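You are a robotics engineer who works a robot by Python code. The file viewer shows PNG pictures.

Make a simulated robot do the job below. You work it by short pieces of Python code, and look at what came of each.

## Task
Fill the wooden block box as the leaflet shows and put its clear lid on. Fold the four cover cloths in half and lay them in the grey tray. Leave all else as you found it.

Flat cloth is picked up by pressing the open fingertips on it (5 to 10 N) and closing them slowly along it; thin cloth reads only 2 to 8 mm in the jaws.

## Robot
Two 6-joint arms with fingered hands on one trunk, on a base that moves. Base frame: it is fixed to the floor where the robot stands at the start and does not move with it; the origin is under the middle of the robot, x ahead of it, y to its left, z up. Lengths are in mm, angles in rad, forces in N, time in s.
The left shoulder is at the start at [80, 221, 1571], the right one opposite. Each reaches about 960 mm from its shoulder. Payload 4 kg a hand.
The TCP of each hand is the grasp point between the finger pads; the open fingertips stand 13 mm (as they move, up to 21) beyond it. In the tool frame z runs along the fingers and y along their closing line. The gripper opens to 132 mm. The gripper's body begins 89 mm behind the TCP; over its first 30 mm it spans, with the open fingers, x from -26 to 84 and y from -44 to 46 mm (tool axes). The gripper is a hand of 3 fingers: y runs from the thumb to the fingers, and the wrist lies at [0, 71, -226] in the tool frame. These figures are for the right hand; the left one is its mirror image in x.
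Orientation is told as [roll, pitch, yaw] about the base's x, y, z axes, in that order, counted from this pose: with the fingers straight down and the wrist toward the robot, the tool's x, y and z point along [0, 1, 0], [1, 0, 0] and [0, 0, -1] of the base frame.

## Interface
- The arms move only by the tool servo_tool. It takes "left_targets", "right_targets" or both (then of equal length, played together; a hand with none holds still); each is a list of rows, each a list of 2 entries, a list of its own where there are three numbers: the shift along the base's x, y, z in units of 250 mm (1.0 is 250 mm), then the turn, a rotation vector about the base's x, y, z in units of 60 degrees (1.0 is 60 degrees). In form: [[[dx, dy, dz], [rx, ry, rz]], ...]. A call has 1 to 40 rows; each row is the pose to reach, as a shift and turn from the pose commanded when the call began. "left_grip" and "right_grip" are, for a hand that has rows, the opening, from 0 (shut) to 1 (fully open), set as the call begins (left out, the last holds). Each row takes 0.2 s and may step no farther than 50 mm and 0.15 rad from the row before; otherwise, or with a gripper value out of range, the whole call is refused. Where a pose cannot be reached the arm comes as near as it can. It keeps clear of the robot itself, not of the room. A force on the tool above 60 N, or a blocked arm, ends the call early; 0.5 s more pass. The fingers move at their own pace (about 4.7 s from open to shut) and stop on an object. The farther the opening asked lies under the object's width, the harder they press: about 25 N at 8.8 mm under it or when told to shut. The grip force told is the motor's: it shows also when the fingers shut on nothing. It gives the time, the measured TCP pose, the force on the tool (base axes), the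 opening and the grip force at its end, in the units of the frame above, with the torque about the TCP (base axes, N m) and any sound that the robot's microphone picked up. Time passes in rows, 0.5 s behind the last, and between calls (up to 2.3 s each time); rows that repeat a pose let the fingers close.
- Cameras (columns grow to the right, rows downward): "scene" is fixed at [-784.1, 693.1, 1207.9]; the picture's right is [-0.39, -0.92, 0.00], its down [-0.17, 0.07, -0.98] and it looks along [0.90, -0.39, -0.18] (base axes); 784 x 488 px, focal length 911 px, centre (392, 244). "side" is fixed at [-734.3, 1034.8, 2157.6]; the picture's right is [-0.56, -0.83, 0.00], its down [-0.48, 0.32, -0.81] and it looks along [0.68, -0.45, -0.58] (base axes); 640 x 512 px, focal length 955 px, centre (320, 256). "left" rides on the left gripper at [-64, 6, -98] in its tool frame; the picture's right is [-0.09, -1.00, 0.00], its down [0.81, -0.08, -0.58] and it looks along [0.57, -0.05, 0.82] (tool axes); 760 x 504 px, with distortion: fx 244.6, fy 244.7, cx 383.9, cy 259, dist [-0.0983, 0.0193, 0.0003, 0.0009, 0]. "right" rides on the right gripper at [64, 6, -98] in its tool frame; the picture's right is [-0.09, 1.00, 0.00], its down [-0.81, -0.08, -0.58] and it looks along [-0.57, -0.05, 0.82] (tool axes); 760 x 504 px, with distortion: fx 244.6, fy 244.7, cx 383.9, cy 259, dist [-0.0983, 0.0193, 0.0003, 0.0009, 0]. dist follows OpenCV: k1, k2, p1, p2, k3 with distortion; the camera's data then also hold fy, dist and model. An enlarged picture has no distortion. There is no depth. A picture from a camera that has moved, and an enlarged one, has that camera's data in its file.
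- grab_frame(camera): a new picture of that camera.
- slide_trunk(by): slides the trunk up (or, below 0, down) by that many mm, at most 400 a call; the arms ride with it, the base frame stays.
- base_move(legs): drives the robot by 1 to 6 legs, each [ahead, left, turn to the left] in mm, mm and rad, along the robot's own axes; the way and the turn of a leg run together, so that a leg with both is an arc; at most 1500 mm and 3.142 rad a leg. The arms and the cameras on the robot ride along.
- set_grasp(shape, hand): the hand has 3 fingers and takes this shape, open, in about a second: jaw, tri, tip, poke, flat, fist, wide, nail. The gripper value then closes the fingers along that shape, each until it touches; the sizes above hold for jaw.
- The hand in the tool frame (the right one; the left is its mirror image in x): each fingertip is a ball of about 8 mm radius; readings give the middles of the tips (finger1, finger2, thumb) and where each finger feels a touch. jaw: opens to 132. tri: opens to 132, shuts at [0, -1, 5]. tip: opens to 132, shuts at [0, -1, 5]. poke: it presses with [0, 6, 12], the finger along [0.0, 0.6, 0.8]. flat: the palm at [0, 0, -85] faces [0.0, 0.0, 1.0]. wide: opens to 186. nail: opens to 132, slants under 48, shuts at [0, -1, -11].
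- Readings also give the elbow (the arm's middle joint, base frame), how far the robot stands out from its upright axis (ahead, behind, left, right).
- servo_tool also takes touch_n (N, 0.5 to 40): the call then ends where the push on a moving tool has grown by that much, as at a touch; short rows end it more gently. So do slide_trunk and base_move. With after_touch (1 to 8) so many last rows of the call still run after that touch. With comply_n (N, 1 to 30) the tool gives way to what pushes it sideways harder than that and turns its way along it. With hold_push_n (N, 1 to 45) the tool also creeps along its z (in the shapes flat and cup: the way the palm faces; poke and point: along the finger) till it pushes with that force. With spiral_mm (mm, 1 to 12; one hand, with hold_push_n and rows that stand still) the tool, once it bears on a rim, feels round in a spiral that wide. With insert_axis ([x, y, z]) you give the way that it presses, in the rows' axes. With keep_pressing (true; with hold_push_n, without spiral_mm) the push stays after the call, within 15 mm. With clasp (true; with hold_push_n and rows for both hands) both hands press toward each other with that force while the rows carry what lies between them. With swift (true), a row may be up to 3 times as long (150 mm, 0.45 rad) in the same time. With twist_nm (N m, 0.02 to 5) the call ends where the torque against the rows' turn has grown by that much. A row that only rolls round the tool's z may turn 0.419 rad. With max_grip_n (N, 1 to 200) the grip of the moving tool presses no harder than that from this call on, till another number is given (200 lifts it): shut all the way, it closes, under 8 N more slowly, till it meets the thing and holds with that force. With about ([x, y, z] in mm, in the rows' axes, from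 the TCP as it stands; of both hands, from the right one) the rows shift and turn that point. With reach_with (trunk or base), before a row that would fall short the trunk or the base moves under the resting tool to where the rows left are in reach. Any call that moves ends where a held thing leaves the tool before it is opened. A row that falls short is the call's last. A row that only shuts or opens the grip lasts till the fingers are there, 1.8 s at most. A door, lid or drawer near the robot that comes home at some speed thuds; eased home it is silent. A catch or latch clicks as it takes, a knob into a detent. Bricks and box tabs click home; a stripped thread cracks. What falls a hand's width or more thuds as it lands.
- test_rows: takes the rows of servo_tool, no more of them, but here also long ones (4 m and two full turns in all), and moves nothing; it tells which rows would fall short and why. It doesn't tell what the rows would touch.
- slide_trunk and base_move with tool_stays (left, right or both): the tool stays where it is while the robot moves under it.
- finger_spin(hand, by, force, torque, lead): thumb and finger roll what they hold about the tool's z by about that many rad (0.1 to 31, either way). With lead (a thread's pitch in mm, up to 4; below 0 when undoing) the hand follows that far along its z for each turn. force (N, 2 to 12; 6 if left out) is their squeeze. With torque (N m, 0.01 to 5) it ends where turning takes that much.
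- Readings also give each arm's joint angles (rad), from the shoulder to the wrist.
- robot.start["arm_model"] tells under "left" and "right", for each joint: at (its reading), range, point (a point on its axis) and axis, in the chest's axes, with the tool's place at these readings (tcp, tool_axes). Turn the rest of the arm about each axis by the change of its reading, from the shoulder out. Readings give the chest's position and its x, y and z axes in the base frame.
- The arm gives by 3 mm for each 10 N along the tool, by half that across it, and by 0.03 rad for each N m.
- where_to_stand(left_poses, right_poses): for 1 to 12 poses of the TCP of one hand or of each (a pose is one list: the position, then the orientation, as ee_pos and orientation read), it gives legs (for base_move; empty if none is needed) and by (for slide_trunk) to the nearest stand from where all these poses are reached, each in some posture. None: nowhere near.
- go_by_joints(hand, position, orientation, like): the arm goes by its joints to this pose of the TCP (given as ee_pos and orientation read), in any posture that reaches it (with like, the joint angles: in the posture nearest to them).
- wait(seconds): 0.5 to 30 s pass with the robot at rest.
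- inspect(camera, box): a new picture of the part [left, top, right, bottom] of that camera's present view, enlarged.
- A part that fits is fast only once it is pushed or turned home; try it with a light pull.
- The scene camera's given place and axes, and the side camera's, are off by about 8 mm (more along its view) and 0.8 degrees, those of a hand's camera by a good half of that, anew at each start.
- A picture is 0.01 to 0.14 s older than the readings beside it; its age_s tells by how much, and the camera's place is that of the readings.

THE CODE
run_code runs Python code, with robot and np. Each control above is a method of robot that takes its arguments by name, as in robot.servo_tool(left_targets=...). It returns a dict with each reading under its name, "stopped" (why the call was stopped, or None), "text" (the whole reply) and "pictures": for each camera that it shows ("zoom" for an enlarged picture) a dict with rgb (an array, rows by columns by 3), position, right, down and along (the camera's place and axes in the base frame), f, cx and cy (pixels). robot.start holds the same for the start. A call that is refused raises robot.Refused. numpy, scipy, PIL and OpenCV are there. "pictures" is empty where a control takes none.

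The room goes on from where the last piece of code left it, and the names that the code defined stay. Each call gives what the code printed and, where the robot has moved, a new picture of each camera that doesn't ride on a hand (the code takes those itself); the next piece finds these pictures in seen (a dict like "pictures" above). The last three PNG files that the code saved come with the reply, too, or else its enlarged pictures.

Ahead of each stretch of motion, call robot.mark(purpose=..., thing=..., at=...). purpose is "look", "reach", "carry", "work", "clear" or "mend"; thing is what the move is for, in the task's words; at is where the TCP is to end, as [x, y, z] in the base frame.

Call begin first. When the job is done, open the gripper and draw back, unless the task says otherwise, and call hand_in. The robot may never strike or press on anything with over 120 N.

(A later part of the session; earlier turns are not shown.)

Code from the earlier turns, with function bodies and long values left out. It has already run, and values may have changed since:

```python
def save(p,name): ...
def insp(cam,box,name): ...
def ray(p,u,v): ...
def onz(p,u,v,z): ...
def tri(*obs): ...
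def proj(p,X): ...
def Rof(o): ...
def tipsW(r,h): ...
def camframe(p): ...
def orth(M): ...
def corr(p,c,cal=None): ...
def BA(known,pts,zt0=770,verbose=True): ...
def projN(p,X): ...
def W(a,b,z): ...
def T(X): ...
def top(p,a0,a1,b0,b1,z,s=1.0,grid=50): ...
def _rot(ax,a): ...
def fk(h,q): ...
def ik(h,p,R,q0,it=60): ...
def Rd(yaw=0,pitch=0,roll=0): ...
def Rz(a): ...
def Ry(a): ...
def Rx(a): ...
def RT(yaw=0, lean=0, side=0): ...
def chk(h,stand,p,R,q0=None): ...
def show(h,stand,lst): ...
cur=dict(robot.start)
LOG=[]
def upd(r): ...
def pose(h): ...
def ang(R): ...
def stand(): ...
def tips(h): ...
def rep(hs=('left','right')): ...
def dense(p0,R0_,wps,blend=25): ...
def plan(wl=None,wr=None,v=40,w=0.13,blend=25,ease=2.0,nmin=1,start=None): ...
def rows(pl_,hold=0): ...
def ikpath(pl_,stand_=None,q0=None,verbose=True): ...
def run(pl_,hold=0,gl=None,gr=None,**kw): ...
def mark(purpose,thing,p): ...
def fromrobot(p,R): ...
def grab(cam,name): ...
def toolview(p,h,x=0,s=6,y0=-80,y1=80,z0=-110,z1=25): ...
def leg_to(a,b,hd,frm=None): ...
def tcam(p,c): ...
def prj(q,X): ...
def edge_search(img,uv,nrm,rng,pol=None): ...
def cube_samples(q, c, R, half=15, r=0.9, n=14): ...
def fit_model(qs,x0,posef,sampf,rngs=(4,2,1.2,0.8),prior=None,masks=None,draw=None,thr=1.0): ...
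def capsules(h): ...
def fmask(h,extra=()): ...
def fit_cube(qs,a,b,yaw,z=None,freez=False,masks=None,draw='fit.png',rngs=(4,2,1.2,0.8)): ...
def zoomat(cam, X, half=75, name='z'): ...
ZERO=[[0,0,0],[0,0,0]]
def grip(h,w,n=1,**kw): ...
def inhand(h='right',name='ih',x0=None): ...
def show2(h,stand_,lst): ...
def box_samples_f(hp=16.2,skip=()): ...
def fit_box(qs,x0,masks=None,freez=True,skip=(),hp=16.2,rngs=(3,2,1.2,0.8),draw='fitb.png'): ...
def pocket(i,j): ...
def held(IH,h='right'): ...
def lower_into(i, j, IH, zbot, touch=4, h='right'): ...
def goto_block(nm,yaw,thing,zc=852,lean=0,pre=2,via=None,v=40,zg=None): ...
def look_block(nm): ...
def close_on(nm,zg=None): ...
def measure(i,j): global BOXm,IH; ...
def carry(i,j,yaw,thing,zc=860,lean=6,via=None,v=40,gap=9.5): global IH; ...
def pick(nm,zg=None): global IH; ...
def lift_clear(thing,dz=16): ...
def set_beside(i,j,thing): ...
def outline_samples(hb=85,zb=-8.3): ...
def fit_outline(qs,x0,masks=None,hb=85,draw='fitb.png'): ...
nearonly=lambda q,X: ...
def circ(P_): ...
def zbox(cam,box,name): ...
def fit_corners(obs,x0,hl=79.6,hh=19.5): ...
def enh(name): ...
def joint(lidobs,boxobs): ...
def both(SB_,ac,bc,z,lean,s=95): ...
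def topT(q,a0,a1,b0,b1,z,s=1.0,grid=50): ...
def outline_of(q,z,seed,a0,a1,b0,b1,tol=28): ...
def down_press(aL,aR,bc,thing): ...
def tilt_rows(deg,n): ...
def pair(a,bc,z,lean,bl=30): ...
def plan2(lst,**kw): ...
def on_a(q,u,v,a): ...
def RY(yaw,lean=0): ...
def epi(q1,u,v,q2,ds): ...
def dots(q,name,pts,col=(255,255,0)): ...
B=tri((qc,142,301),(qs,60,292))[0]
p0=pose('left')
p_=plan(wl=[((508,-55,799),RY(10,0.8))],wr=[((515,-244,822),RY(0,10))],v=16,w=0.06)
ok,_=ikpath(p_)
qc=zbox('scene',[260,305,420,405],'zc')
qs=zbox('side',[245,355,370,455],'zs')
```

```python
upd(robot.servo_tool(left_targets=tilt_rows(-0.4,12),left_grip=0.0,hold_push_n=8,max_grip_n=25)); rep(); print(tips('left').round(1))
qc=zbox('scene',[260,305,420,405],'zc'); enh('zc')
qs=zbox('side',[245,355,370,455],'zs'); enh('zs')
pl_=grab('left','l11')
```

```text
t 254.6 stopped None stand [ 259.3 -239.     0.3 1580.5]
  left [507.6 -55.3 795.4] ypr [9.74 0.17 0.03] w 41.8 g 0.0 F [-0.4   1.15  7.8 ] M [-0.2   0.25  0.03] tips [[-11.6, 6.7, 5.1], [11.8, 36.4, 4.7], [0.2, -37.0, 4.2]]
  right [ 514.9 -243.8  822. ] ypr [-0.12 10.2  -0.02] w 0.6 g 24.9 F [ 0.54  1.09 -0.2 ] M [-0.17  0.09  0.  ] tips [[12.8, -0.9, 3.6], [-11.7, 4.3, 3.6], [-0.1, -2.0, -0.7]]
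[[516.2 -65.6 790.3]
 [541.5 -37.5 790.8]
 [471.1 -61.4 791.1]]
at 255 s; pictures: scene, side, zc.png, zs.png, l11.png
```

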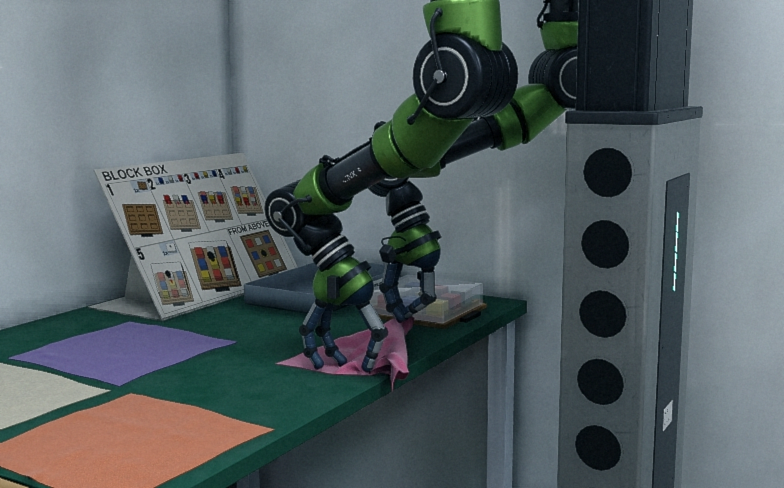

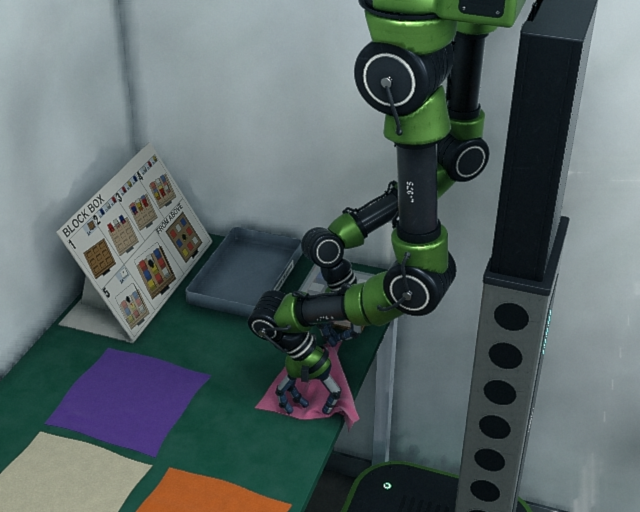

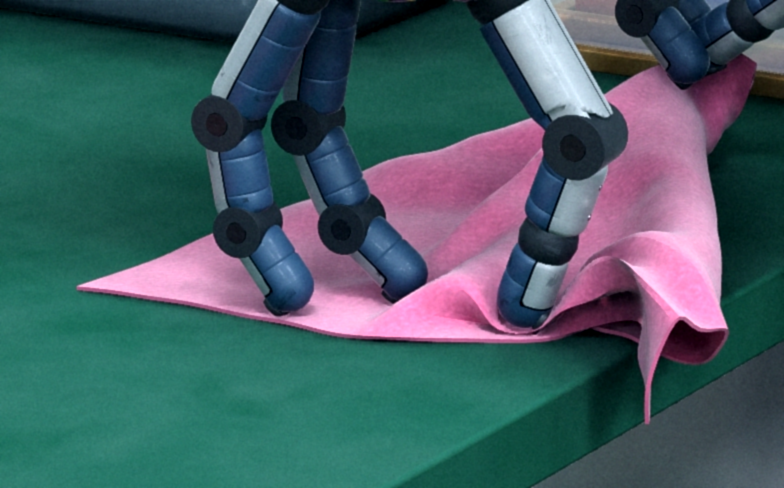

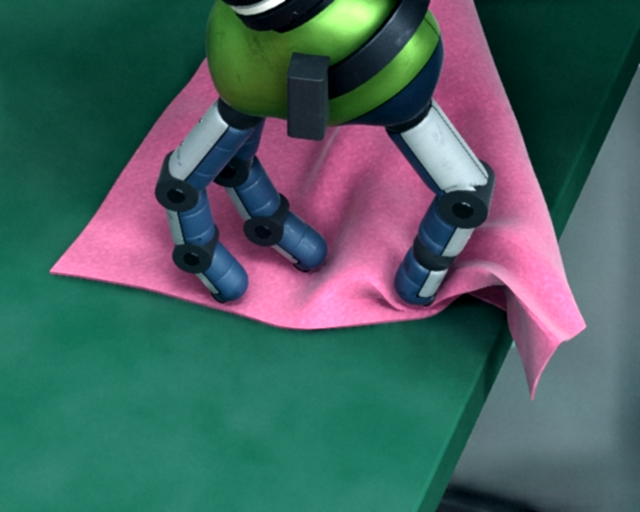

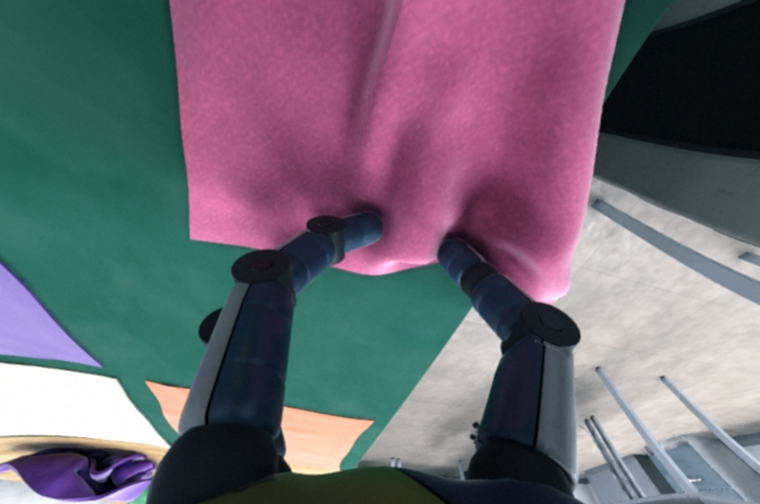

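```python
r=robot.grab_frame(camera='left'); print(r['text'][:1500]); save(r['pictures']['left'],'l12.png')
print(LOG[-1]['text'])
```

```text
taken
clock: 254.6
left_ee_pos: [443.0, 253.9, 795.4]
left_orientation: [0.0, -0.003, 0.799]
left_wrist_force: [-1.0, 0.7, 7.8]
left_mean force: [-0.69, 0.87, 7.8]
left_torque: [-0.31, 0.08, 0.03]
left_width: 41.8
left_grasp_force: 0.0
left_shape: tip
left_fingertips: [[-11.6, 6.7, 5.1], [11.8, 36.4, 4.7], [0.2, -37.0, 4.2]]
left_joint angles: [-0.115, -0.232, 0.0, 1.344, 0.185, -1.782, 0.26]
left_elbow: [239.0, 161.0, 1207.0]
right_ee_pos: [559.8, 105.8, 822.0]
right_orientation: [0.0, -0.178, 0.627]
right_wrist_force: [-0.2, 1.2, -0.2]
right_mean force: [-0.36, 1.06, -0.33]
right_torque: [-0.19, -0.03, 0.0]
right_width: 0.6
right_grasp_force: 24.9
right_shape: jaw
right_fingertips: [[12.8, -0.9, 3.6], [-11.7, 4.3, 3.6], [-0.1, -2.0, -0.7]]
right_joint angles: [-0.801, -0.136, 0.0, 1.377, 0.367, -1.614, 0.75]
right_elbow: [541.0, -185.0, 1204.0]
left joints allow a turn about the tool's z of: [3.316, -2.443]
trunk travel left (down, up): [-833.0, 7.0]
robot x, y, heading: [350.3, -40.7, 0.634]
stands out: [380.0, 290.0, 300.0, 320.0]
chest position: [348.4, -39.8, 1580.5]
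chest axes: [[0.8076, 0.5897, -0.0005], [-0.5897, 0.8076, -0.0001], [0.0004, 0.0004, 1.0]]
at 255 s; pictures: l12.png
```

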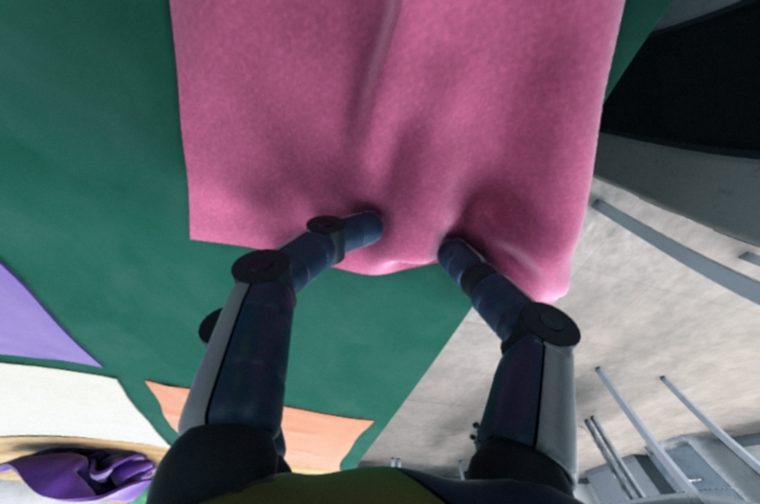

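```python
mark('mend','pink cover cloth',(508,-63,796))
p_=plan(wl=[((508,-57,806),RY(10,0.5),4),((508,-63,806),RY(10,0.5),4),((508,-63,799),RY(10,0.4))],v=4,w=0.06,ease=1); ok,_=ikpath(p_); assert ok
t=robot.test_rows(**rows(p_))['text']; print(t[:200]); assert t.startswith('every')
run(p_,gl=66); rep(['left'])
upd(robot.servo_tool(left_targets=[ZERO]*4,hold_push_n=7)); rep(); print(cur.get('left_touch')); print(tips('left').round(1))
qc=zbox('scene',[260,305,420,405],'zc'); enh('zc')
qs=zbox('side',[245,355,370,455],'zs'); enh('zs')
pl_=grab('left','l10')
```

```text
left 7 rows; max err 0.0 min marg 0.20 maxdq 0.02 min b of arm -59 end q [-0.14 -0.24  1.36  0.2  -1.78  0.29] 
every row is in reach
left fingertips at the last pose, as now bent (base frame): [[461.0, 245.0, 791.0], [464.0, 283.0, 792.0], [422.0, 222.0, 792.0]]
t 256.3 stopped None stand [ 259.3 -239.     0.3 1580.5]
  left [508.5 -63.1 797.4] ypr [10.26  0.56  0.1 ] w 66.5 g 0.0 F [0.39 0.71 0.  ] M [-0.12  0.06  0.03] tips [[-12.0, 41.3, 4.5], [11.8, 42.0, 5.4], [-0.4, -42.5, 3.6]]
t 257.4 stopped None stand [ 259.4 -238.9    0.3 1580.6]
  left [508.7 -63.3 795.3] ypr [10.26  0.28  0.05] w 65.9 g 0.0 F [0.77 1.91 6.8 ] M [-0.13  0.21  0.  ] tips [[-12.0, 41.3, 4.5], [11.8, 42.0, 5.4], [-0.4, -42.5, 3.6]]
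  right [ 515.  -243.6  821.8] ypr [-0.12 10.2  -0.02] w 0.6 g 25.0 F [ 0.32  1.12 -0.3 ] M [-0.17  0.07 -0.01] tips [[12.8, -0.9, 3.6], [-11.7, 4.3, 3.6], [-0.1, -2.0, -0.7]]
[None, [11.0, 7.1, 14.1], None]
[[551.5 -67.8 791. ]
 [548.  -44.2 790.1]
 [467.  -71.3 791.5]]
at 257 s; pictures: scene, side, zc.png, zs.png, l10.png
```

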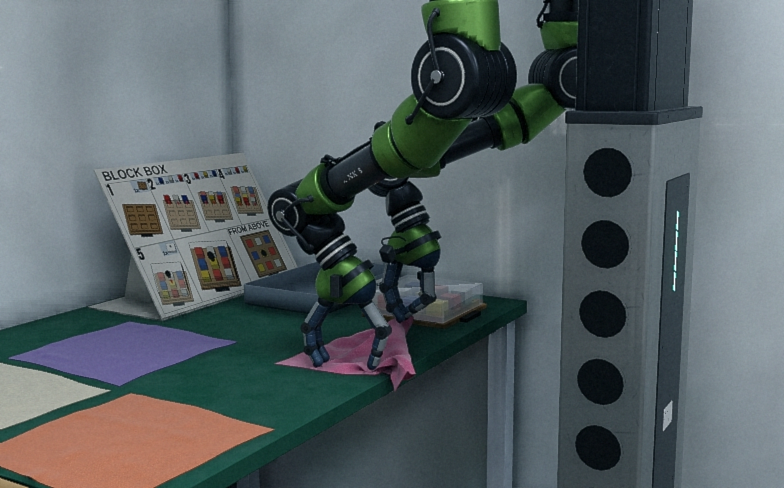

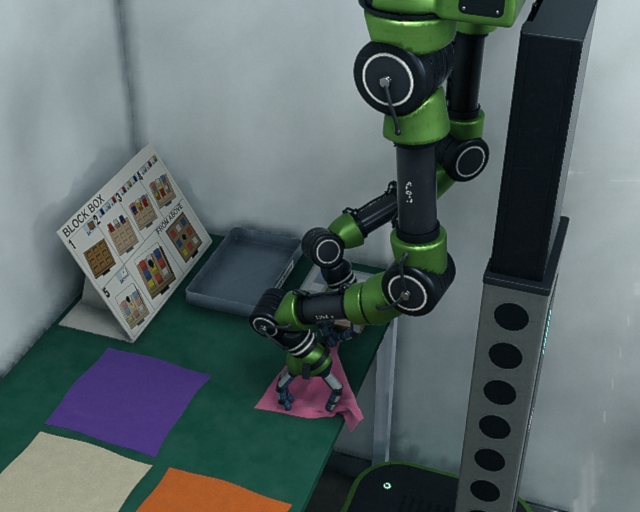

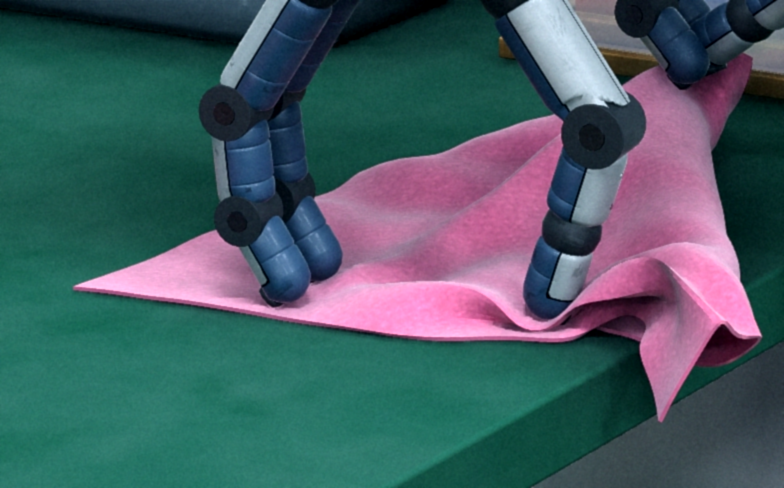

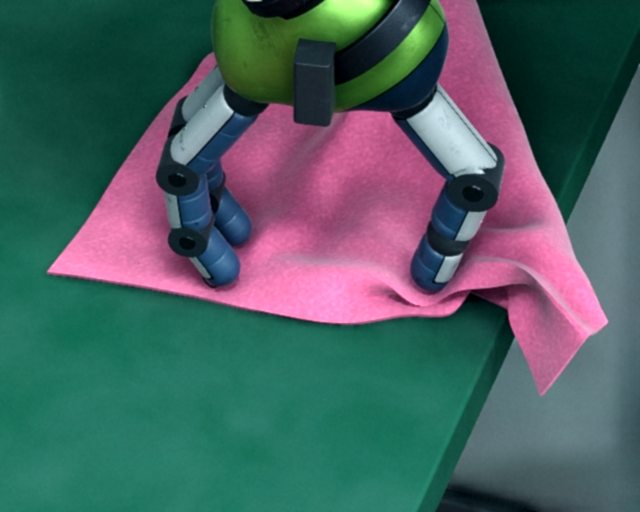

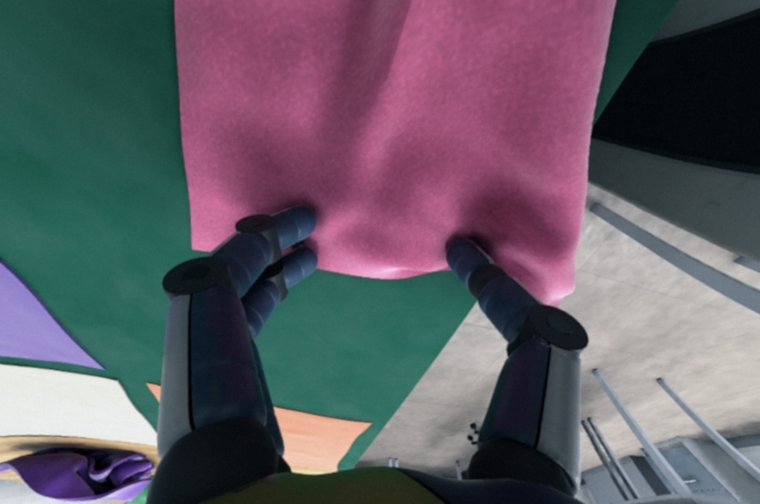

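```python
r=upd(robot.servo_tool(left_targets=[ZERO]*12,left_grip=0.0,hold_push_n=7,max_grip_n=25)); rep(); print(tips('left').round(1)); print(r['text'][:300])
qc=zbox('scene',[260,305,420,405],'zc'); enh('zc')
qs=zbox('side',[245,355,370,455],'zs'); enh('zs')
pl_=grab('left','l11')
```

```text
t 262.8 stopped None stand [ 259.3 -239.     0.3 1580.5]
  left [509.7 -63.1 793.2] ypr [10.37  0.56  0.1 ] w 10.3 g 24.3 F [1.25 0.7  7.3 ] M [-0.14  0.08  0.05] tips [[-11.6, 0.8, 2.6], [12.4, 0.1, 3.1], [0.0, -13.9, 0.3]]
  right [ 515.1 -243.8  822. ] ypr [-0.12 10.08 -0.02] w 0.6 g 24.9 F [ 0.24  1.18 -0.2 ] M [-0.21  0.04 -0.01] tips [[12.8, -0.9, 3.6], [-11.7, 4.3, 3.6], [-0.1, -2.0, -0.7]]
[[512.6 -74.3 790.6]
 [507.6 -50.9 790.1]
 [496.1 -65.6 792.8]]
clock: 262.8
left_ee_pos: [449.3, 248.9, 793.2]
left_orientation: [0.0, -0.01, 0.81]
left_wrist_force: [0.6, 1.3, 7.3]
left_mean force: [0.26, 1.47, 6.16]
left_torque: [-0.16, -0.02, 0.05]
left_width: 10.3
left_grasp_force: 24.3
left_shape: tip
left_fingertips: [[-11.6, 0.8, 2.6], [12.4, 0.1, 3.1],
at 263 s; pictures: scene, side, zc.png, zs.png, l11.png
```

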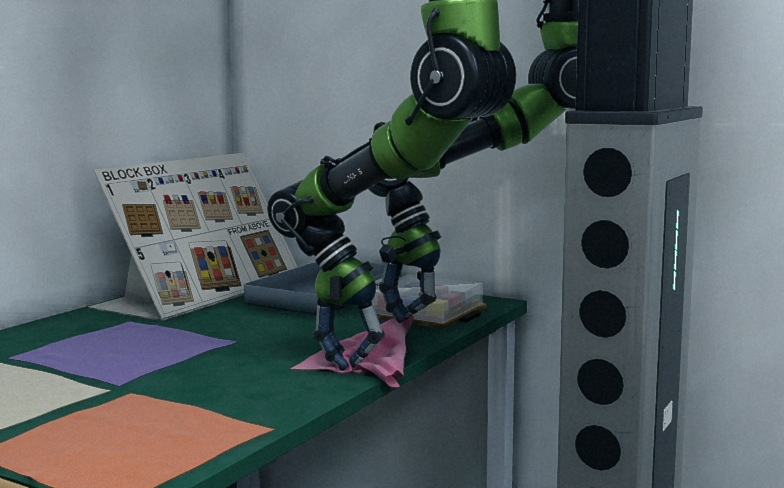

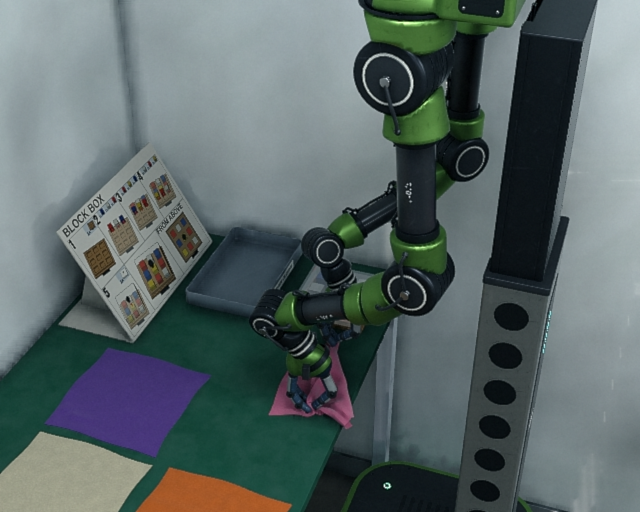

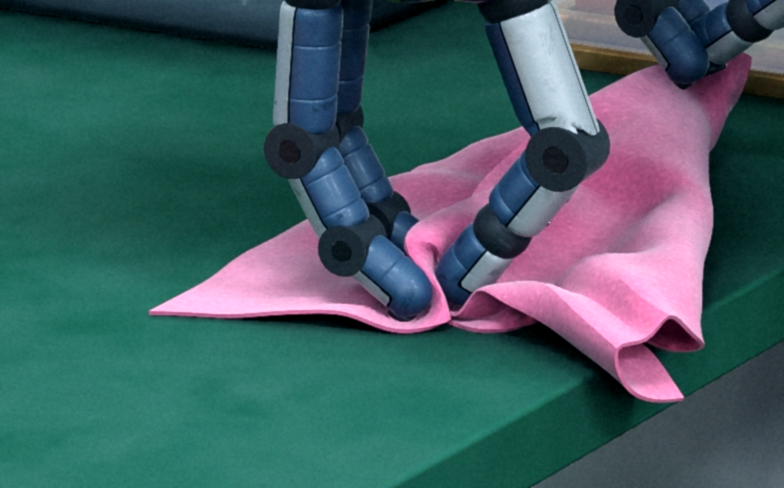

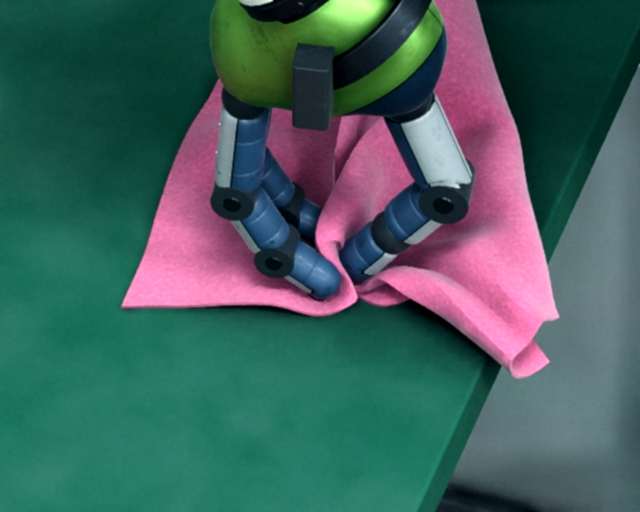

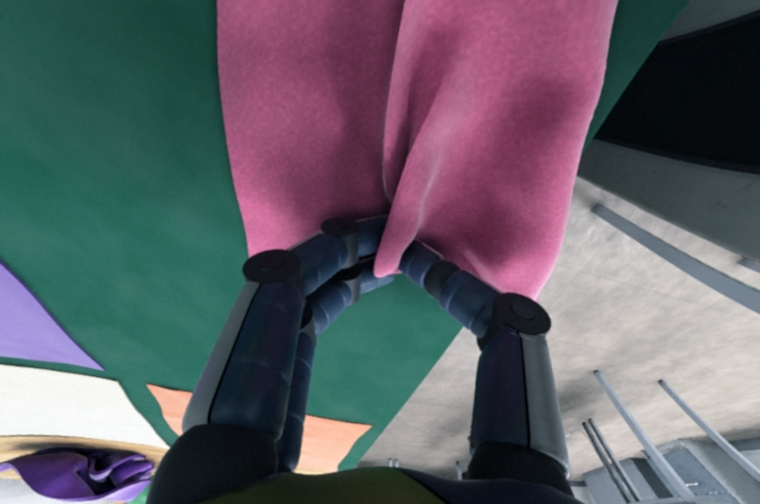

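```python
for H in (1580,1550,1528):
    print(H)
    for x in [(872,-436,955,33),(866,-436,905,31),(830,-436,860,26),(780,-436,824,18),(760,-436,810,18),(760,-436,815,35),(700,-200,960,33)]:
        both((259.3,-239,0.3,H),*x,s=92)
```

```text
1580
(872, -436, 955, 33)  | l e  0 m 0.56 J4 0.73 J6 -1.45 minb -344 | r e  0 m 0.33 J4 1.30 J6 -1.67 minb -528
(866, -436, 905, 31)  | l e  6 m 0.22 J4 0.25 J6 -1.17 minb -341 | r e  0 m 0.46 J4 1.10 J6 -1.55 minb -528
(830, -436, 860, 26)  | l e 26 m 0.40 J4 0.43 J6 -1.28 minb -332 | r e  0 m 0.50 J4 0.98 J6 -1.51 minb -528
(780, -436, 824, 18)  | l e 37 m 0.00 J4 0.03 J6 -1.15 minb -328 | r e  0 m 0.47 J4 0.87 J6 -1.54 minb -528
(760, -436, 810, 18)  | l e 35 m 0.00 J4 0.03 J6 -1.12 minb -329 | r e  0 m 0.50 J4 0.88 J6 -1.51 minb -528
(760, -436, 815, 35)  | l e  1 m 0.15 J4 0.19 J6 -0.89 minb -344 | r e  0 m 0.75 J4 1.13 J6 -1.26 minb -528
(700, -200, 960, 33)  | l e  0 m 0.26 J4 1.82 J6 -1.75 minb -108 | r e  0 m 0.27 J4 1.75 J6 -1.74 minb -462
1550
(872, -436, 955, 33)  | l e  0 m 0.44 J4 0.89 J6 -1.57 minb -344 | r e  0 m 0.24 J4 1.39 J6 -1.76 minb -528
(866, -436, 905, 31)  | l e  0 m 0.55 J4 0.58 J6 -1.38 minb -344 | r e  0 m 0.36 J4 1.22 J6 -1.65 minb -528
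(830, -436, 860, 26)  | l e  2 m 0.19 J4 0.23 J6 -1.21 minb -343 | r e  0 m 0.39 J4 1.12 J6 -1.62 minb -528
(780, -436, 824, 18)  | l e 18 m 0.40 J4 0.43 J6 -1.38 minb -336 | r e  0 m 0.35 J4 1.04 J6 -1.66 minb -528
(760, -436, 810, 18)  | l e 17 m 0.42 J4 0.45 J6 -1.36 minb -337 | r e  0 m 0.38 J4 1.06 J6 -1.63 minb -528
(760, -436, 815, 35)  | l e  0 m 0.67 J4 0.70 J6 -1.19 minb -344 | r e  0 m 0.64 J4 1.28 J6 -1.36 minb -528
(700, -200, 960, 33)  | l e  0 m 0.17 J4 1.91 J6 -1.84 minb -108 | r e  0 m 0.18 J4 1.83 J6 -1.83 minb -462
1528
(872, -436, 955, 33)  | l e  0 m 0.37 J4 0.98 J6 -1.64 minb -344 | r e  0 m 0.18 J4 1.46 J6 -1.83 minb -528
(866, -436, 905, 31)  | l e  0 m 0.52 J4 0.74 J6 -1.49 minb -344 | r e  0 m 0.29 J4 1.30 J6 -1.72 minb -528
(830, -436, 860, 26)  | l e  0 m 0.53 J4 0.57 J6 -1.41 minb -344 | r e  0 m 0.32 J4 1.21 J6 -1.69 minb -528
(780, -436, 824, 18)  | l e  0 m 0.28 J4 0.32 J6 -1.35 minb -344 | r e  0 m 0.27 J4 1.15 J6 -1.74 minb -528
(760, -436, 810, 18)  | l e  0 m 0.38 J4 0.41 J6 -1.36 minb -344 | r e  0 m 0.30 J4 1.16 J6 -1.71 minb -528
(760, -436, 815, 35)  | l e  0 m 0.72 J4 0.86 J6 -1.29 minb -344 | r e  0 m 0.57 J4 1.37 J6 -1.43 minb -528
(700, -200, 960, 33)  | l e  0 m 0.11 J4 1.97 J6 -1.90 minb -108 | r e  0 m 0.11 J4 1.89 J6 -1.89 minb -461
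at 263 s; pictures: none, as the robot has not moved
```

```python
SPc=92
def pair(a,bc,z,lean,bl=30,da=0,dz=0):
    return ((a+da,bc+SPc,z+dz),RT(0,lean,-3),bl),((a-da,bc-SPc,z-dz),RT(0,lean,3),bl)
wl=[((512,-63,828),RY(8,4),15),((540,-64,900),RT(2,22,-3),40),((690,-80,1008),RT(0,38,-3))]
wr=[((515,-244,838),RT(0,11,1),15),((540,-246,900),RT(0,22,3),40),((690,-264,1008),RT(0,38,3))]
p_=plan(wl=wl,wr=wr,v=24,w=0.1,ease=3); ok,Q=ikpath(p_); assert ok
print(np.round([np.linalg.norm(a[0]-b[0]) for a,b in zip(p_['left'],p_['right'])]))
t=robot.test_rows(**rows(p_))['text']; print(t[:200]); assert t.startswith('every')
mark('carry','pink cover cloth',(690,-264,1008))
run(p_); rep()
qc=zbox('scene',[190,180,390,305],'zc'); enh('zc')
pr=grab('right','r7'); pl_=grab('left','l13')
```

```text
left 16 rows; max err 0.0 min marg 0.19 maxdq 0.12 min b of arm -72 end q [-0.19 -0.29  2.02  0.06 -1.76  0.2 ] 
right 16 rows; max err 0.0 min marg 0.26 maxdq 0.09 min b of arm -506 end q [-0.6  -0.16  1.91  0.07 -1.75  0.62] 
[183. 182. 181. 181. 182. 182. 182. 182. 183. 183. 183. 183. 184. 184. 184. 184.]
every row is in reach
left fingertips at the last pose, as now bent (base frame): [[612.0, 332.0, 1005.0], [598.0, 352.0, 1002.0], [595.0, 334.0, 997.0]]
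right fingertips at the last pose, as now bent
t 266.6 stopped None stand [ 259.3 -239.     0.3 1580.5]
  left [ 689.2  -79.7 1005.1] ypr [-0.16 38.15 -3.03] w 9.1 g 24.5 F [-1.1  -1.68 -0.7 ] M [ 0.12 -0.2   0.18] tips [[-11.6, -0.2, 2.1], [11.8, 0.4, 4.5], [0.0, -13.9, 0.3]]
  right [ 690.3 -264.3 1008. ] ypr [ 0.43 38.03  3.33] w 0.5 g 24.8 F [ 1.1   2.54 -1.2 ] M [-0.39  0.06 -0.2 ] tips [[12.8, -0.9, 3.6], [-11.7, 4.3, 3.6], [-0.1, -2.0, -0.7]]
at 267 s; pictures: scene, side, zc.png, r7.png, l13.png
```

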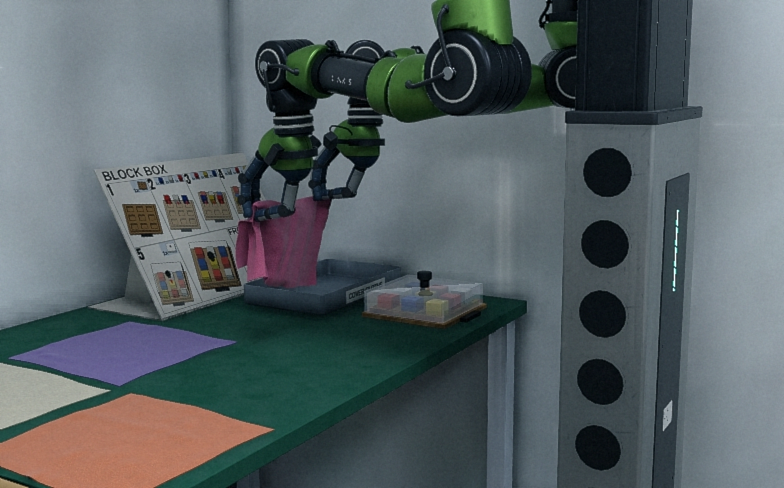

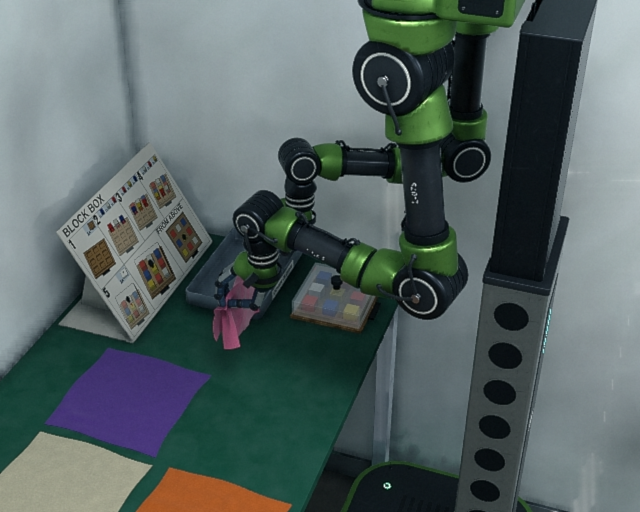

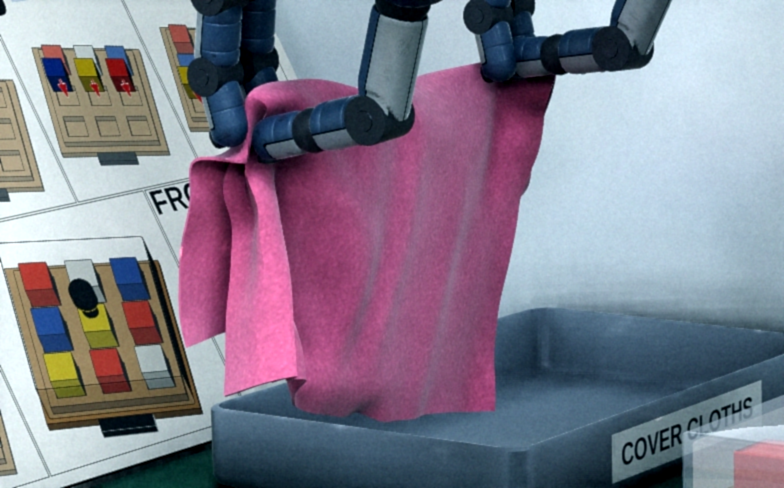

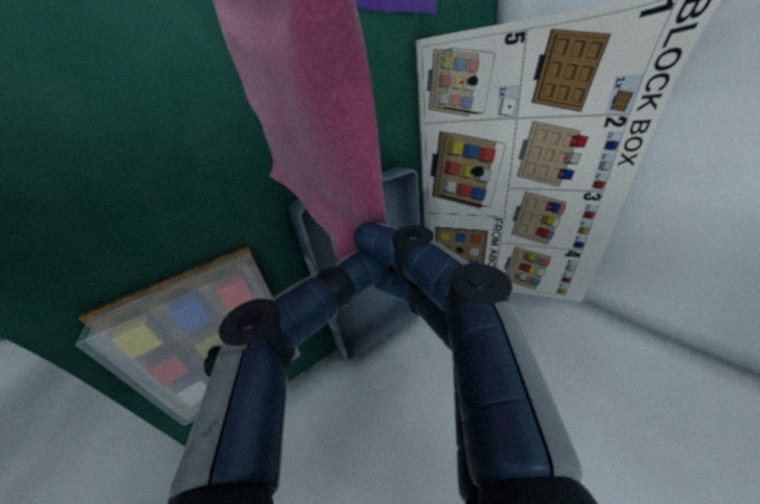

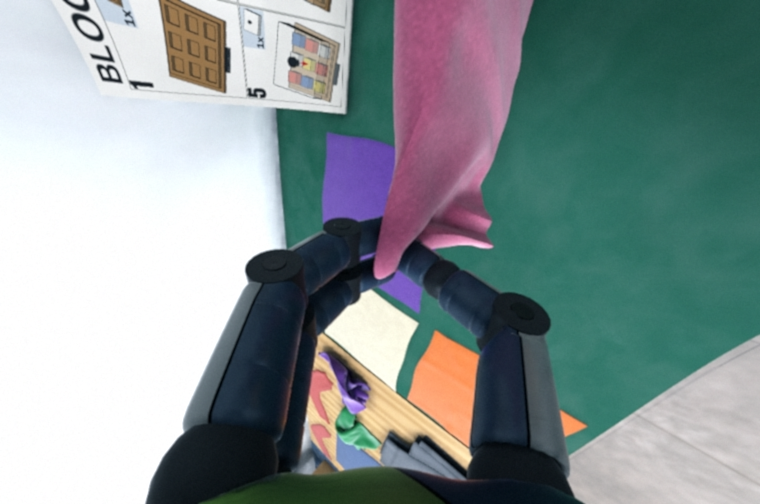

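```python
qs=zbox('side',[185,255,305,351],'zs'); enh('zs')
qr=zbox('right',[200,0,460,260],'zr'); enh('zr')
ql=zbox('left',[340,60,600,300],'zl'); enh('zl')
def on_ap(q,u,v,a): 
    o,d=ray(q,u,v); return o+d*(a-o[0])/d[0]
for uv in [(224,395),(298,380),(296,408),(360,412),(400,420),(496,409),(186,347),(553,77),(530,185)]:
    print(uv,on_ap(qc,*uv,685).round(),on_ap(qc,*uv,705).round())
```

```text
(224, 395) [685. -52. 898.] [705. -75. 892.]
(298, 380) [685. -98. 895.] [ 705. -123.  889.]
(296, 408) [685. -96. 884.] [ 705. -121.  877.]
(360, 412) [ 685. -138.  874.] [ 705. -164.  866.]
(400, 420) [ 685. -166.  865.] [ 705. -192.  857.]
(496, 409) [ 685. -236.  856.] [ 705. -263.  848.]
(186, 347) [685. -30. 922.] [705. -53. 916.]
(553, 77) [ 685. -285.  998.] [ 705. -314.  994.]
(530, 185) [ 685. -265.  952.] [ 705. -294.  946.]
at 267 s; pictures: zs.png, zr.png, zl.png
```

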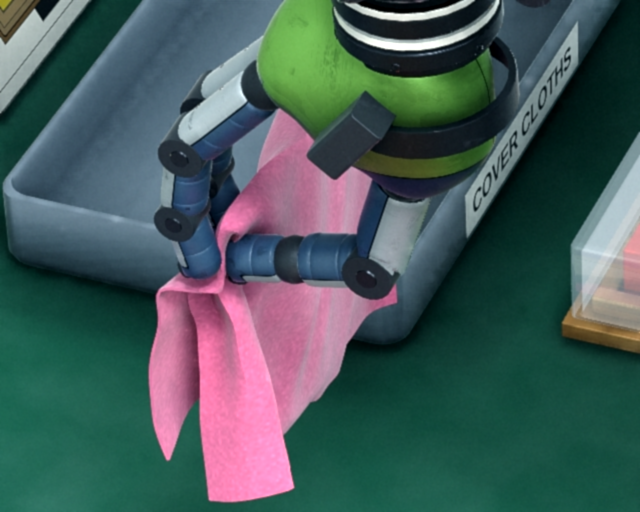

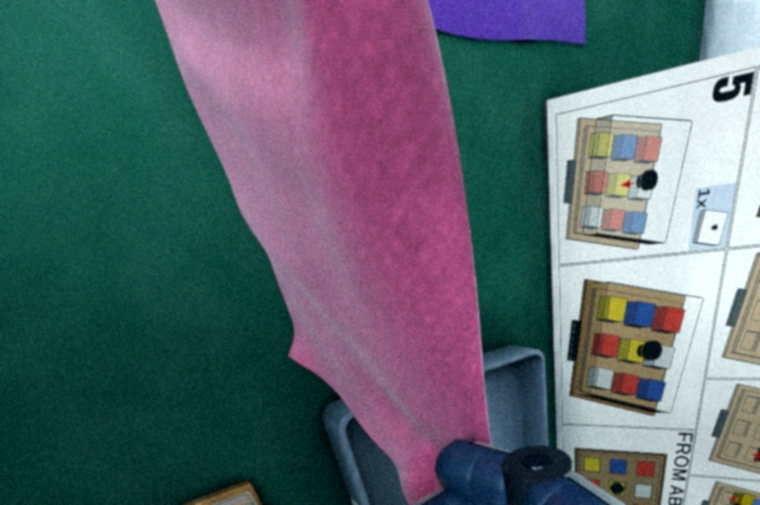

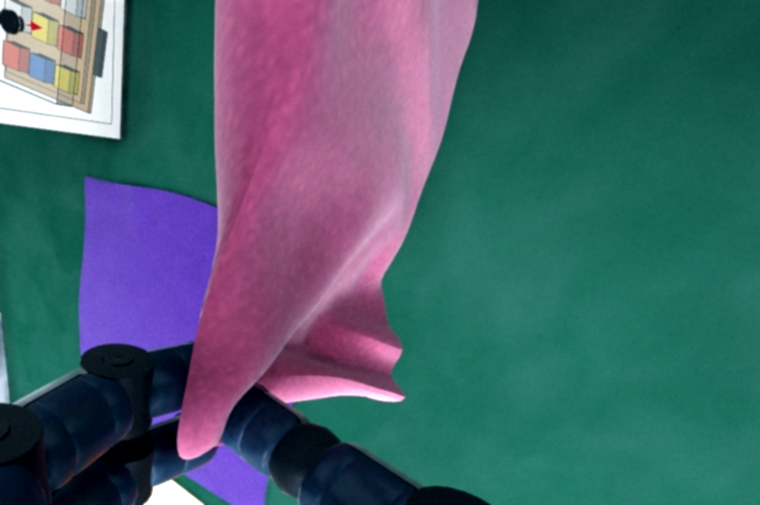

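```python
print('A near-left',tri((qc,224,395),(qs,209,501)))
print('pleat',tri((qc,298,380),(qs,294,489)))
print('B far-left',tri((qc,186,347),(qs,168,460)))
print('C near-right',tri((qc,496,409),(qs,397,302)),tri((qc,496,409),(qr,289,356)))
print('mid',tri((qc,360,412),(qs,318,400)),tri((qc,400,420),(qs,346,345)))
print('pleat2', tri((qc,296,408),(ql,402,352)), tri((qc,298,380),(ql,405,398)))
```

```text
A near-left (array([687.65, -54.52, 897.44]), [0.2, 0.2])
pleat (array([656.19, -63.1 , 905.43]), [0.1, 0.1])
B far-left (array([702.06, -50.29, 916.6 ]), [0.3, 0.3])
C near-right (array([ 689.78, -241.14,  853.71]), [0.7, 0.7]) (array([ 688.07, -241.16,  854.12]), [0.8, 0.8])
mid (array([ 687.04, -146.25,  873.43]), [3.4, 3.4]) (array([ 698.74, -193.57,  860.19]), [6.4, 6.4])
pleat2 (array([665.98, -73.83, 890.6 ]), [0.5, 0.5]) (array([655.39, -61.99, 905.68]), [0.0, 0.0])
at 267 s; pictures: none, as the robot has not moved
```

```python
def LR(l,r,lean,bl=30,sl=-3,sr=3):
    leanL,leanR=(lean,lean) if np.isscalar(lean) else lean
    return (tuple(l),RT(0,leanL,sl),bl),(tuple(r),RT(0,leanR,sr),bl)
def planLR(lst,**kw):
    P_=[LR(*x) for x in lst]; return plan(wl=[x[0] for x in P_],wr=[x[1] for x in P_],**kw)
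def gap(p_): print('gap',np.round([np.linalg.norm(a[0]-b[0]) for a,b in zip(p_['left'],p_['right'])]))
lst=[((725,-115,950),(725,-296,990),(36,40),40),((860,-335,948),(860,-516,989),(34,38),40),((880,-347,903),(880,-528,946),(31,34))]
st={h:(pose(h)[0]-[0,0,55],pose(h)[1]) for h in ('left','right')}
s0=stand(); p_=planLR(lst,v=28,w=0.1,ease=3,start=st); ok,Q=ikpath(p_,(s0[0],s0[1],s0[2],s0[3]-55)); gap(p_)
```

```text
left 16 rows; max err 0.0 min marg 0.20 maxdq 0.18 min b of arm -339 end q [-0.58  0.65  0.68  0.13 -1.44  0.55] 
right 16 rows; max err 0.0 min marg 0.14 maxdq 0.11 min b of arm -540 end q [ 0.17  0.26  1.41  0.03 -1.79 -0.17] 
gap [184. 184. 184. 185. 185. 185. 185. 185. 185. 186. 186. 186. 186. 186. 186. 186.]
at 267 s; pictures: none, as the robot has not moved
```

```python
def LR(l,r,lean,bl=30,sl=-5,sr=0):
    leanL,leanR=(lean,lean) if np.isscalar(lean) else lean
    return (tuple(l),RT(0,leanL,sl),bl),(tuple(r),RT(0,leanR,sr),bl)
mark('carry','pink cover cloth',(880,-528,946))
upd(robot.slide_trunk(by=-55)); rep()
p_=planLR(lst,v=28,w=0.1,ease=3); ok,Q=ikpath(p_); assert ok; gap(p_)
run(p_); rep()
qc=zbox('scene',[235,200,415,320],'zc'); enh('zc')
pr=grab('right','r8'); pl_=grab('left','l14')
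```

```text
t 268.7 stopped None stand [ 259.4 -238.9    0.3 1526. ]
  left [689.5 -79.7 950.5] ypr [-0.16 38.15 -3.03] w 9.1 g 24.8 F [-1.36 -1.36 -0.3 ] M [ 0.11 -0.18  0.16] tips [[-11.6, -0.2, 2.1], [11.8, 0.4, 4.5], [0.0, -13.9, 0.3]]
  right [ 690.4 -264.   953.6] ypr [ 0.43 38.03  3.33] w 0.5 g 24.8 F [ 1.4   2.44 -0.8 ] M [-0.38  0.13 -0.18] tips [[12.8, -0.9, 3.6], [-11.7, 4.3, 3.6], [-0.1, -2.0, -0.7]]
left 16 rows; max err 0.0 min marg 0.21 maxdq 0.18 min b of arm -333 end q [-0.57  0.63  0.72  0.16 -1.43  0.53] 
right 16 rows; max err 0.0 min marg 0.14 maxdq 0.11 min b of arm -528 end q [ 0.15  0.26  1.42 -0.02 -1.78 -0.15] 
gap [184. 184. 184. 185. 185. 185. 185. 185. 185. 186. 186. 186. 186. 186. 186. 186.]
t 273.6 stopped None stand [ 259.4 -238.9    0.3 1526. ]
  left [ 878.9 -346.6  902.7] ypr [-0.02 30.99 -4.63] w 9.0 g 24.8 F [-1.1  -1.68 -0.7 ] M [ 0.18 -0.18  0.16] tips [[-11.6, -0.2, 2.1], [11.8, 0.4, 4.5], [0.0, -13.9, 0.3]]
  right [ 879.9 -527.6  945.2] ypr [-0.14 33.8  -0.08] w 0.5 g 24.6 F [ 1.69  1.98 -1.  ] M [-0.3   0.18 -0.14] tips [[12.8, -0.9, 3.6], [-11.7, 4.3, 3.6], [-0.6, -1.7, -0.6]]
at 274 s; pictures: scene, side, zc.png, r8.png, l14.png
```

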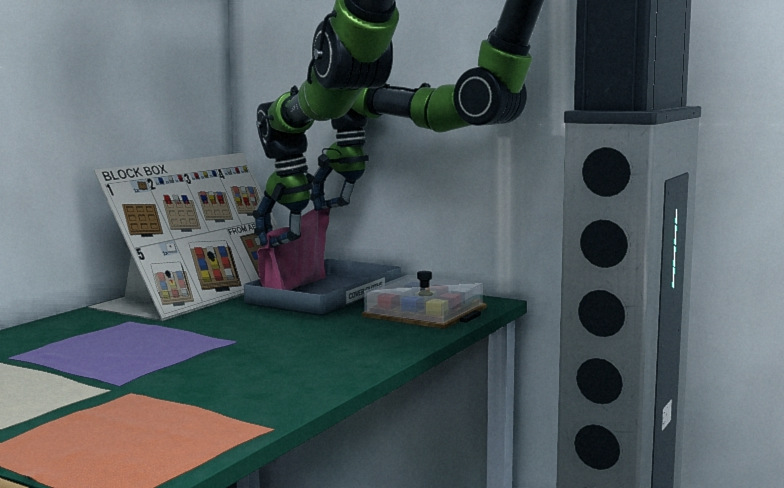

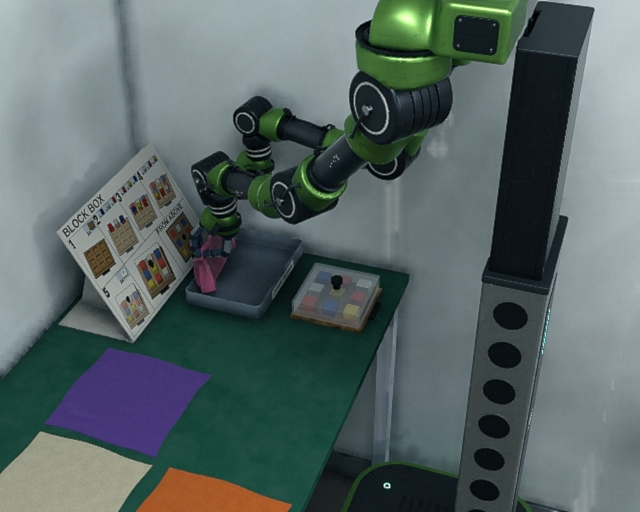

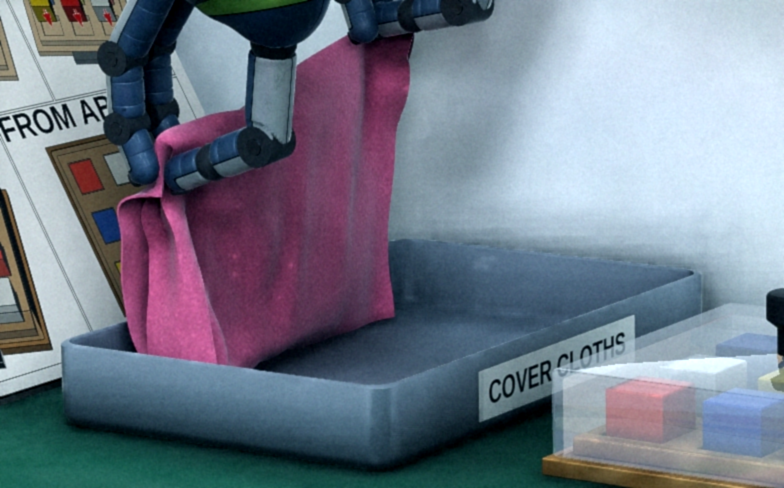

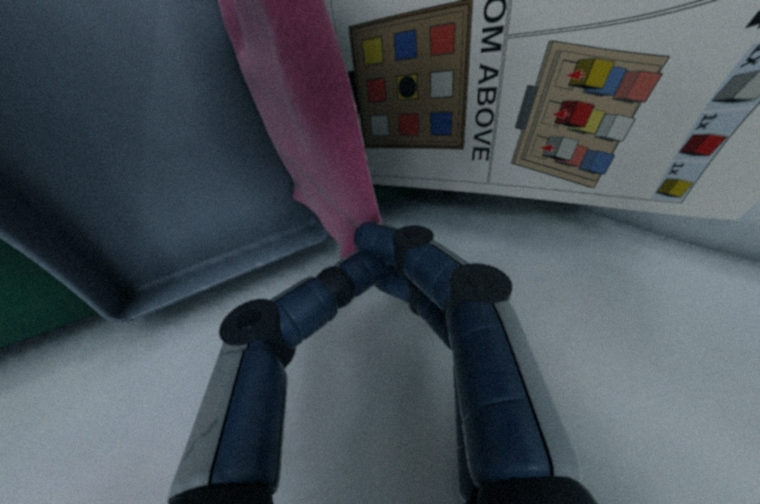

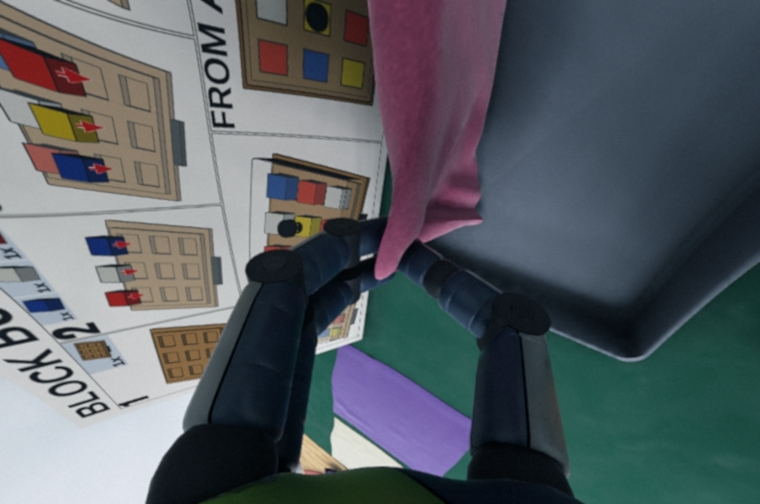

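```python
qs=zbox('side',[180,215,290,303],'zs'); enh('zs')
qr=zbox('right',[200,0,460,260],'zr'); enh('zr')
ql=zbox('left',[340,60,600,300],'zl'); enh('zl')
print(tri((qc,394,316),(tcam(pr,'right'),293,196)))
```

```text
(array([ 880.18, -537.67,  788.37]), [0.1, 0.1])
at 274 s; pictures: zs.png, zr.png, zl.png
```

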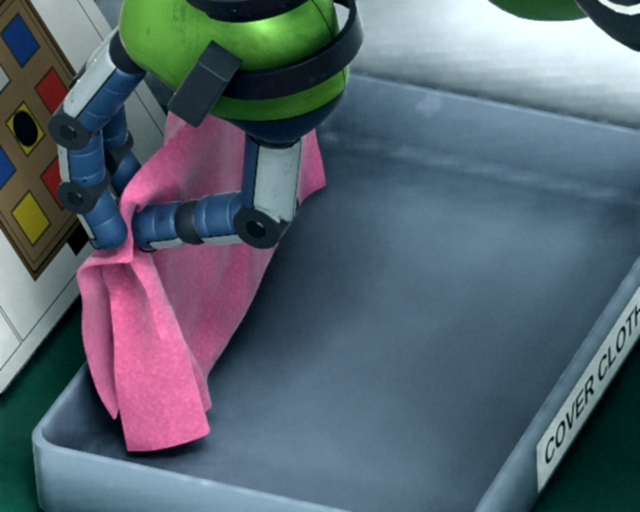

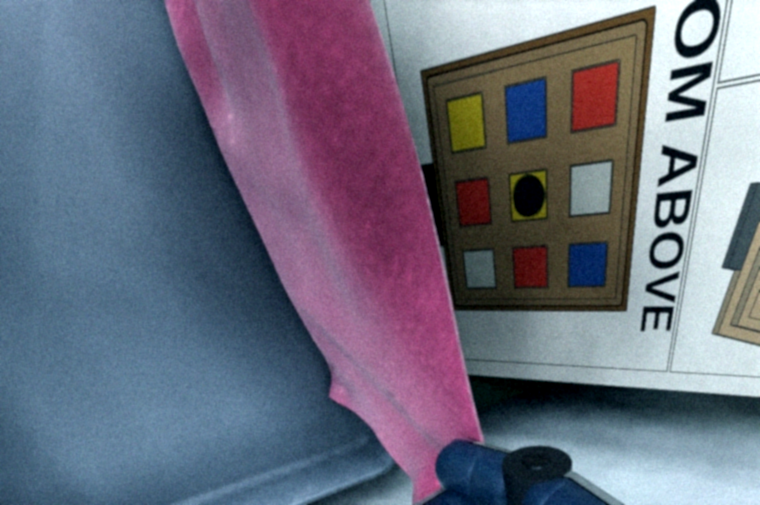

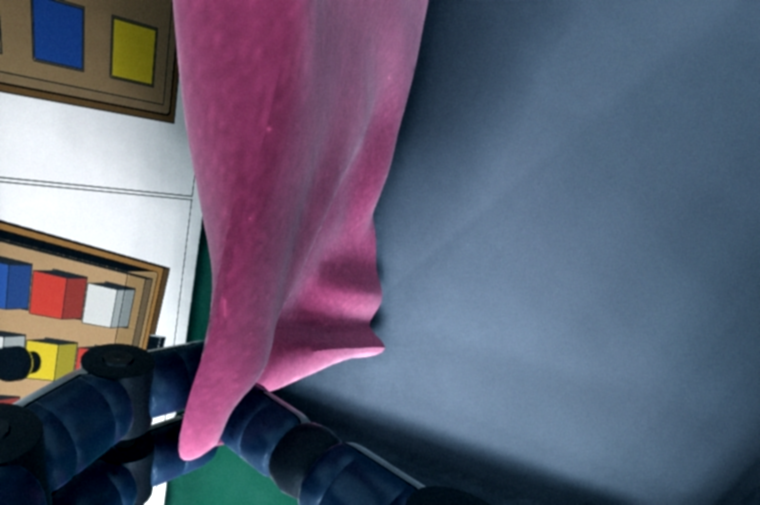

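```python
print(tri((qs,209,432),(ql,384,349)), onz(qs,127,451,794))
p_=planLR([((870,-346,895),(866,-528,936),(31,33),10),((854,-344,882),(832,-528,908),(30,31))],v=12,w=0.1,ease=2); ok,Q=ikpath(p_); assert ok; gap(p_)
mark('work','pink cover cloth',(832,-528,908))
run(p_); rep()
qs=zbox('side',[180,215,290,303],'zs'); enh('zs')
qr=zbox('right',[200,0,460,260],'zr'); enh('zr')
ql=zbox('left',[300,60,560,300],'zl'); enh('zl')
```

```text
(array([ 847.68, -345.76,  799.73]), [0.0, 0.0]) [ 877.08 -329.6   794.  ]
left 8 rows; max err 0.0 min marg 0.57 maxdq 0.02 min b of arm -333 end q [-0.59  0.56  0.77  0.17 -1.43  0.54] 
right 8 rows; max err 0.0 min marg 0.22 maxdq 0.02 min b of arm -528 end q [ 0.16  0.16  1.45 -0.03 -1.76 -0.16] 
gap [186. 186. 187. 186. 187. 187. 187. 187.]
t 275.7 stopped None stand [ 259.4 -238.9    0.3 1526. ]
  left [ 854.6 -344.1  882.1] ypr [ 0.12 30.17 -5.2 ] w 9.0 g 25.1 F [-0.85 -0.99 -0.1 ] M [ 0.1  -0.13  0.1 ] tips [[-11.6, -0.2, 2.1], [11.8, 0.4, 4.5], [0.0, -13.9, 0.3]]
  right [ 832.6 -528.2  908.3] ypr [-0.13 31.28 -0.07] w 0.5 g 24.5 F [ 1.11  2.04 -0.5 ] M [-0.34  0.13 -0.13] tips [[12.8, -0.9, 3.6], [-11.7, 4.3, 3.6], [-0.6, -1.7, -0.6]]
at 276 s; pictures: scene, side, zs.png, zr.png, zl.png
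```

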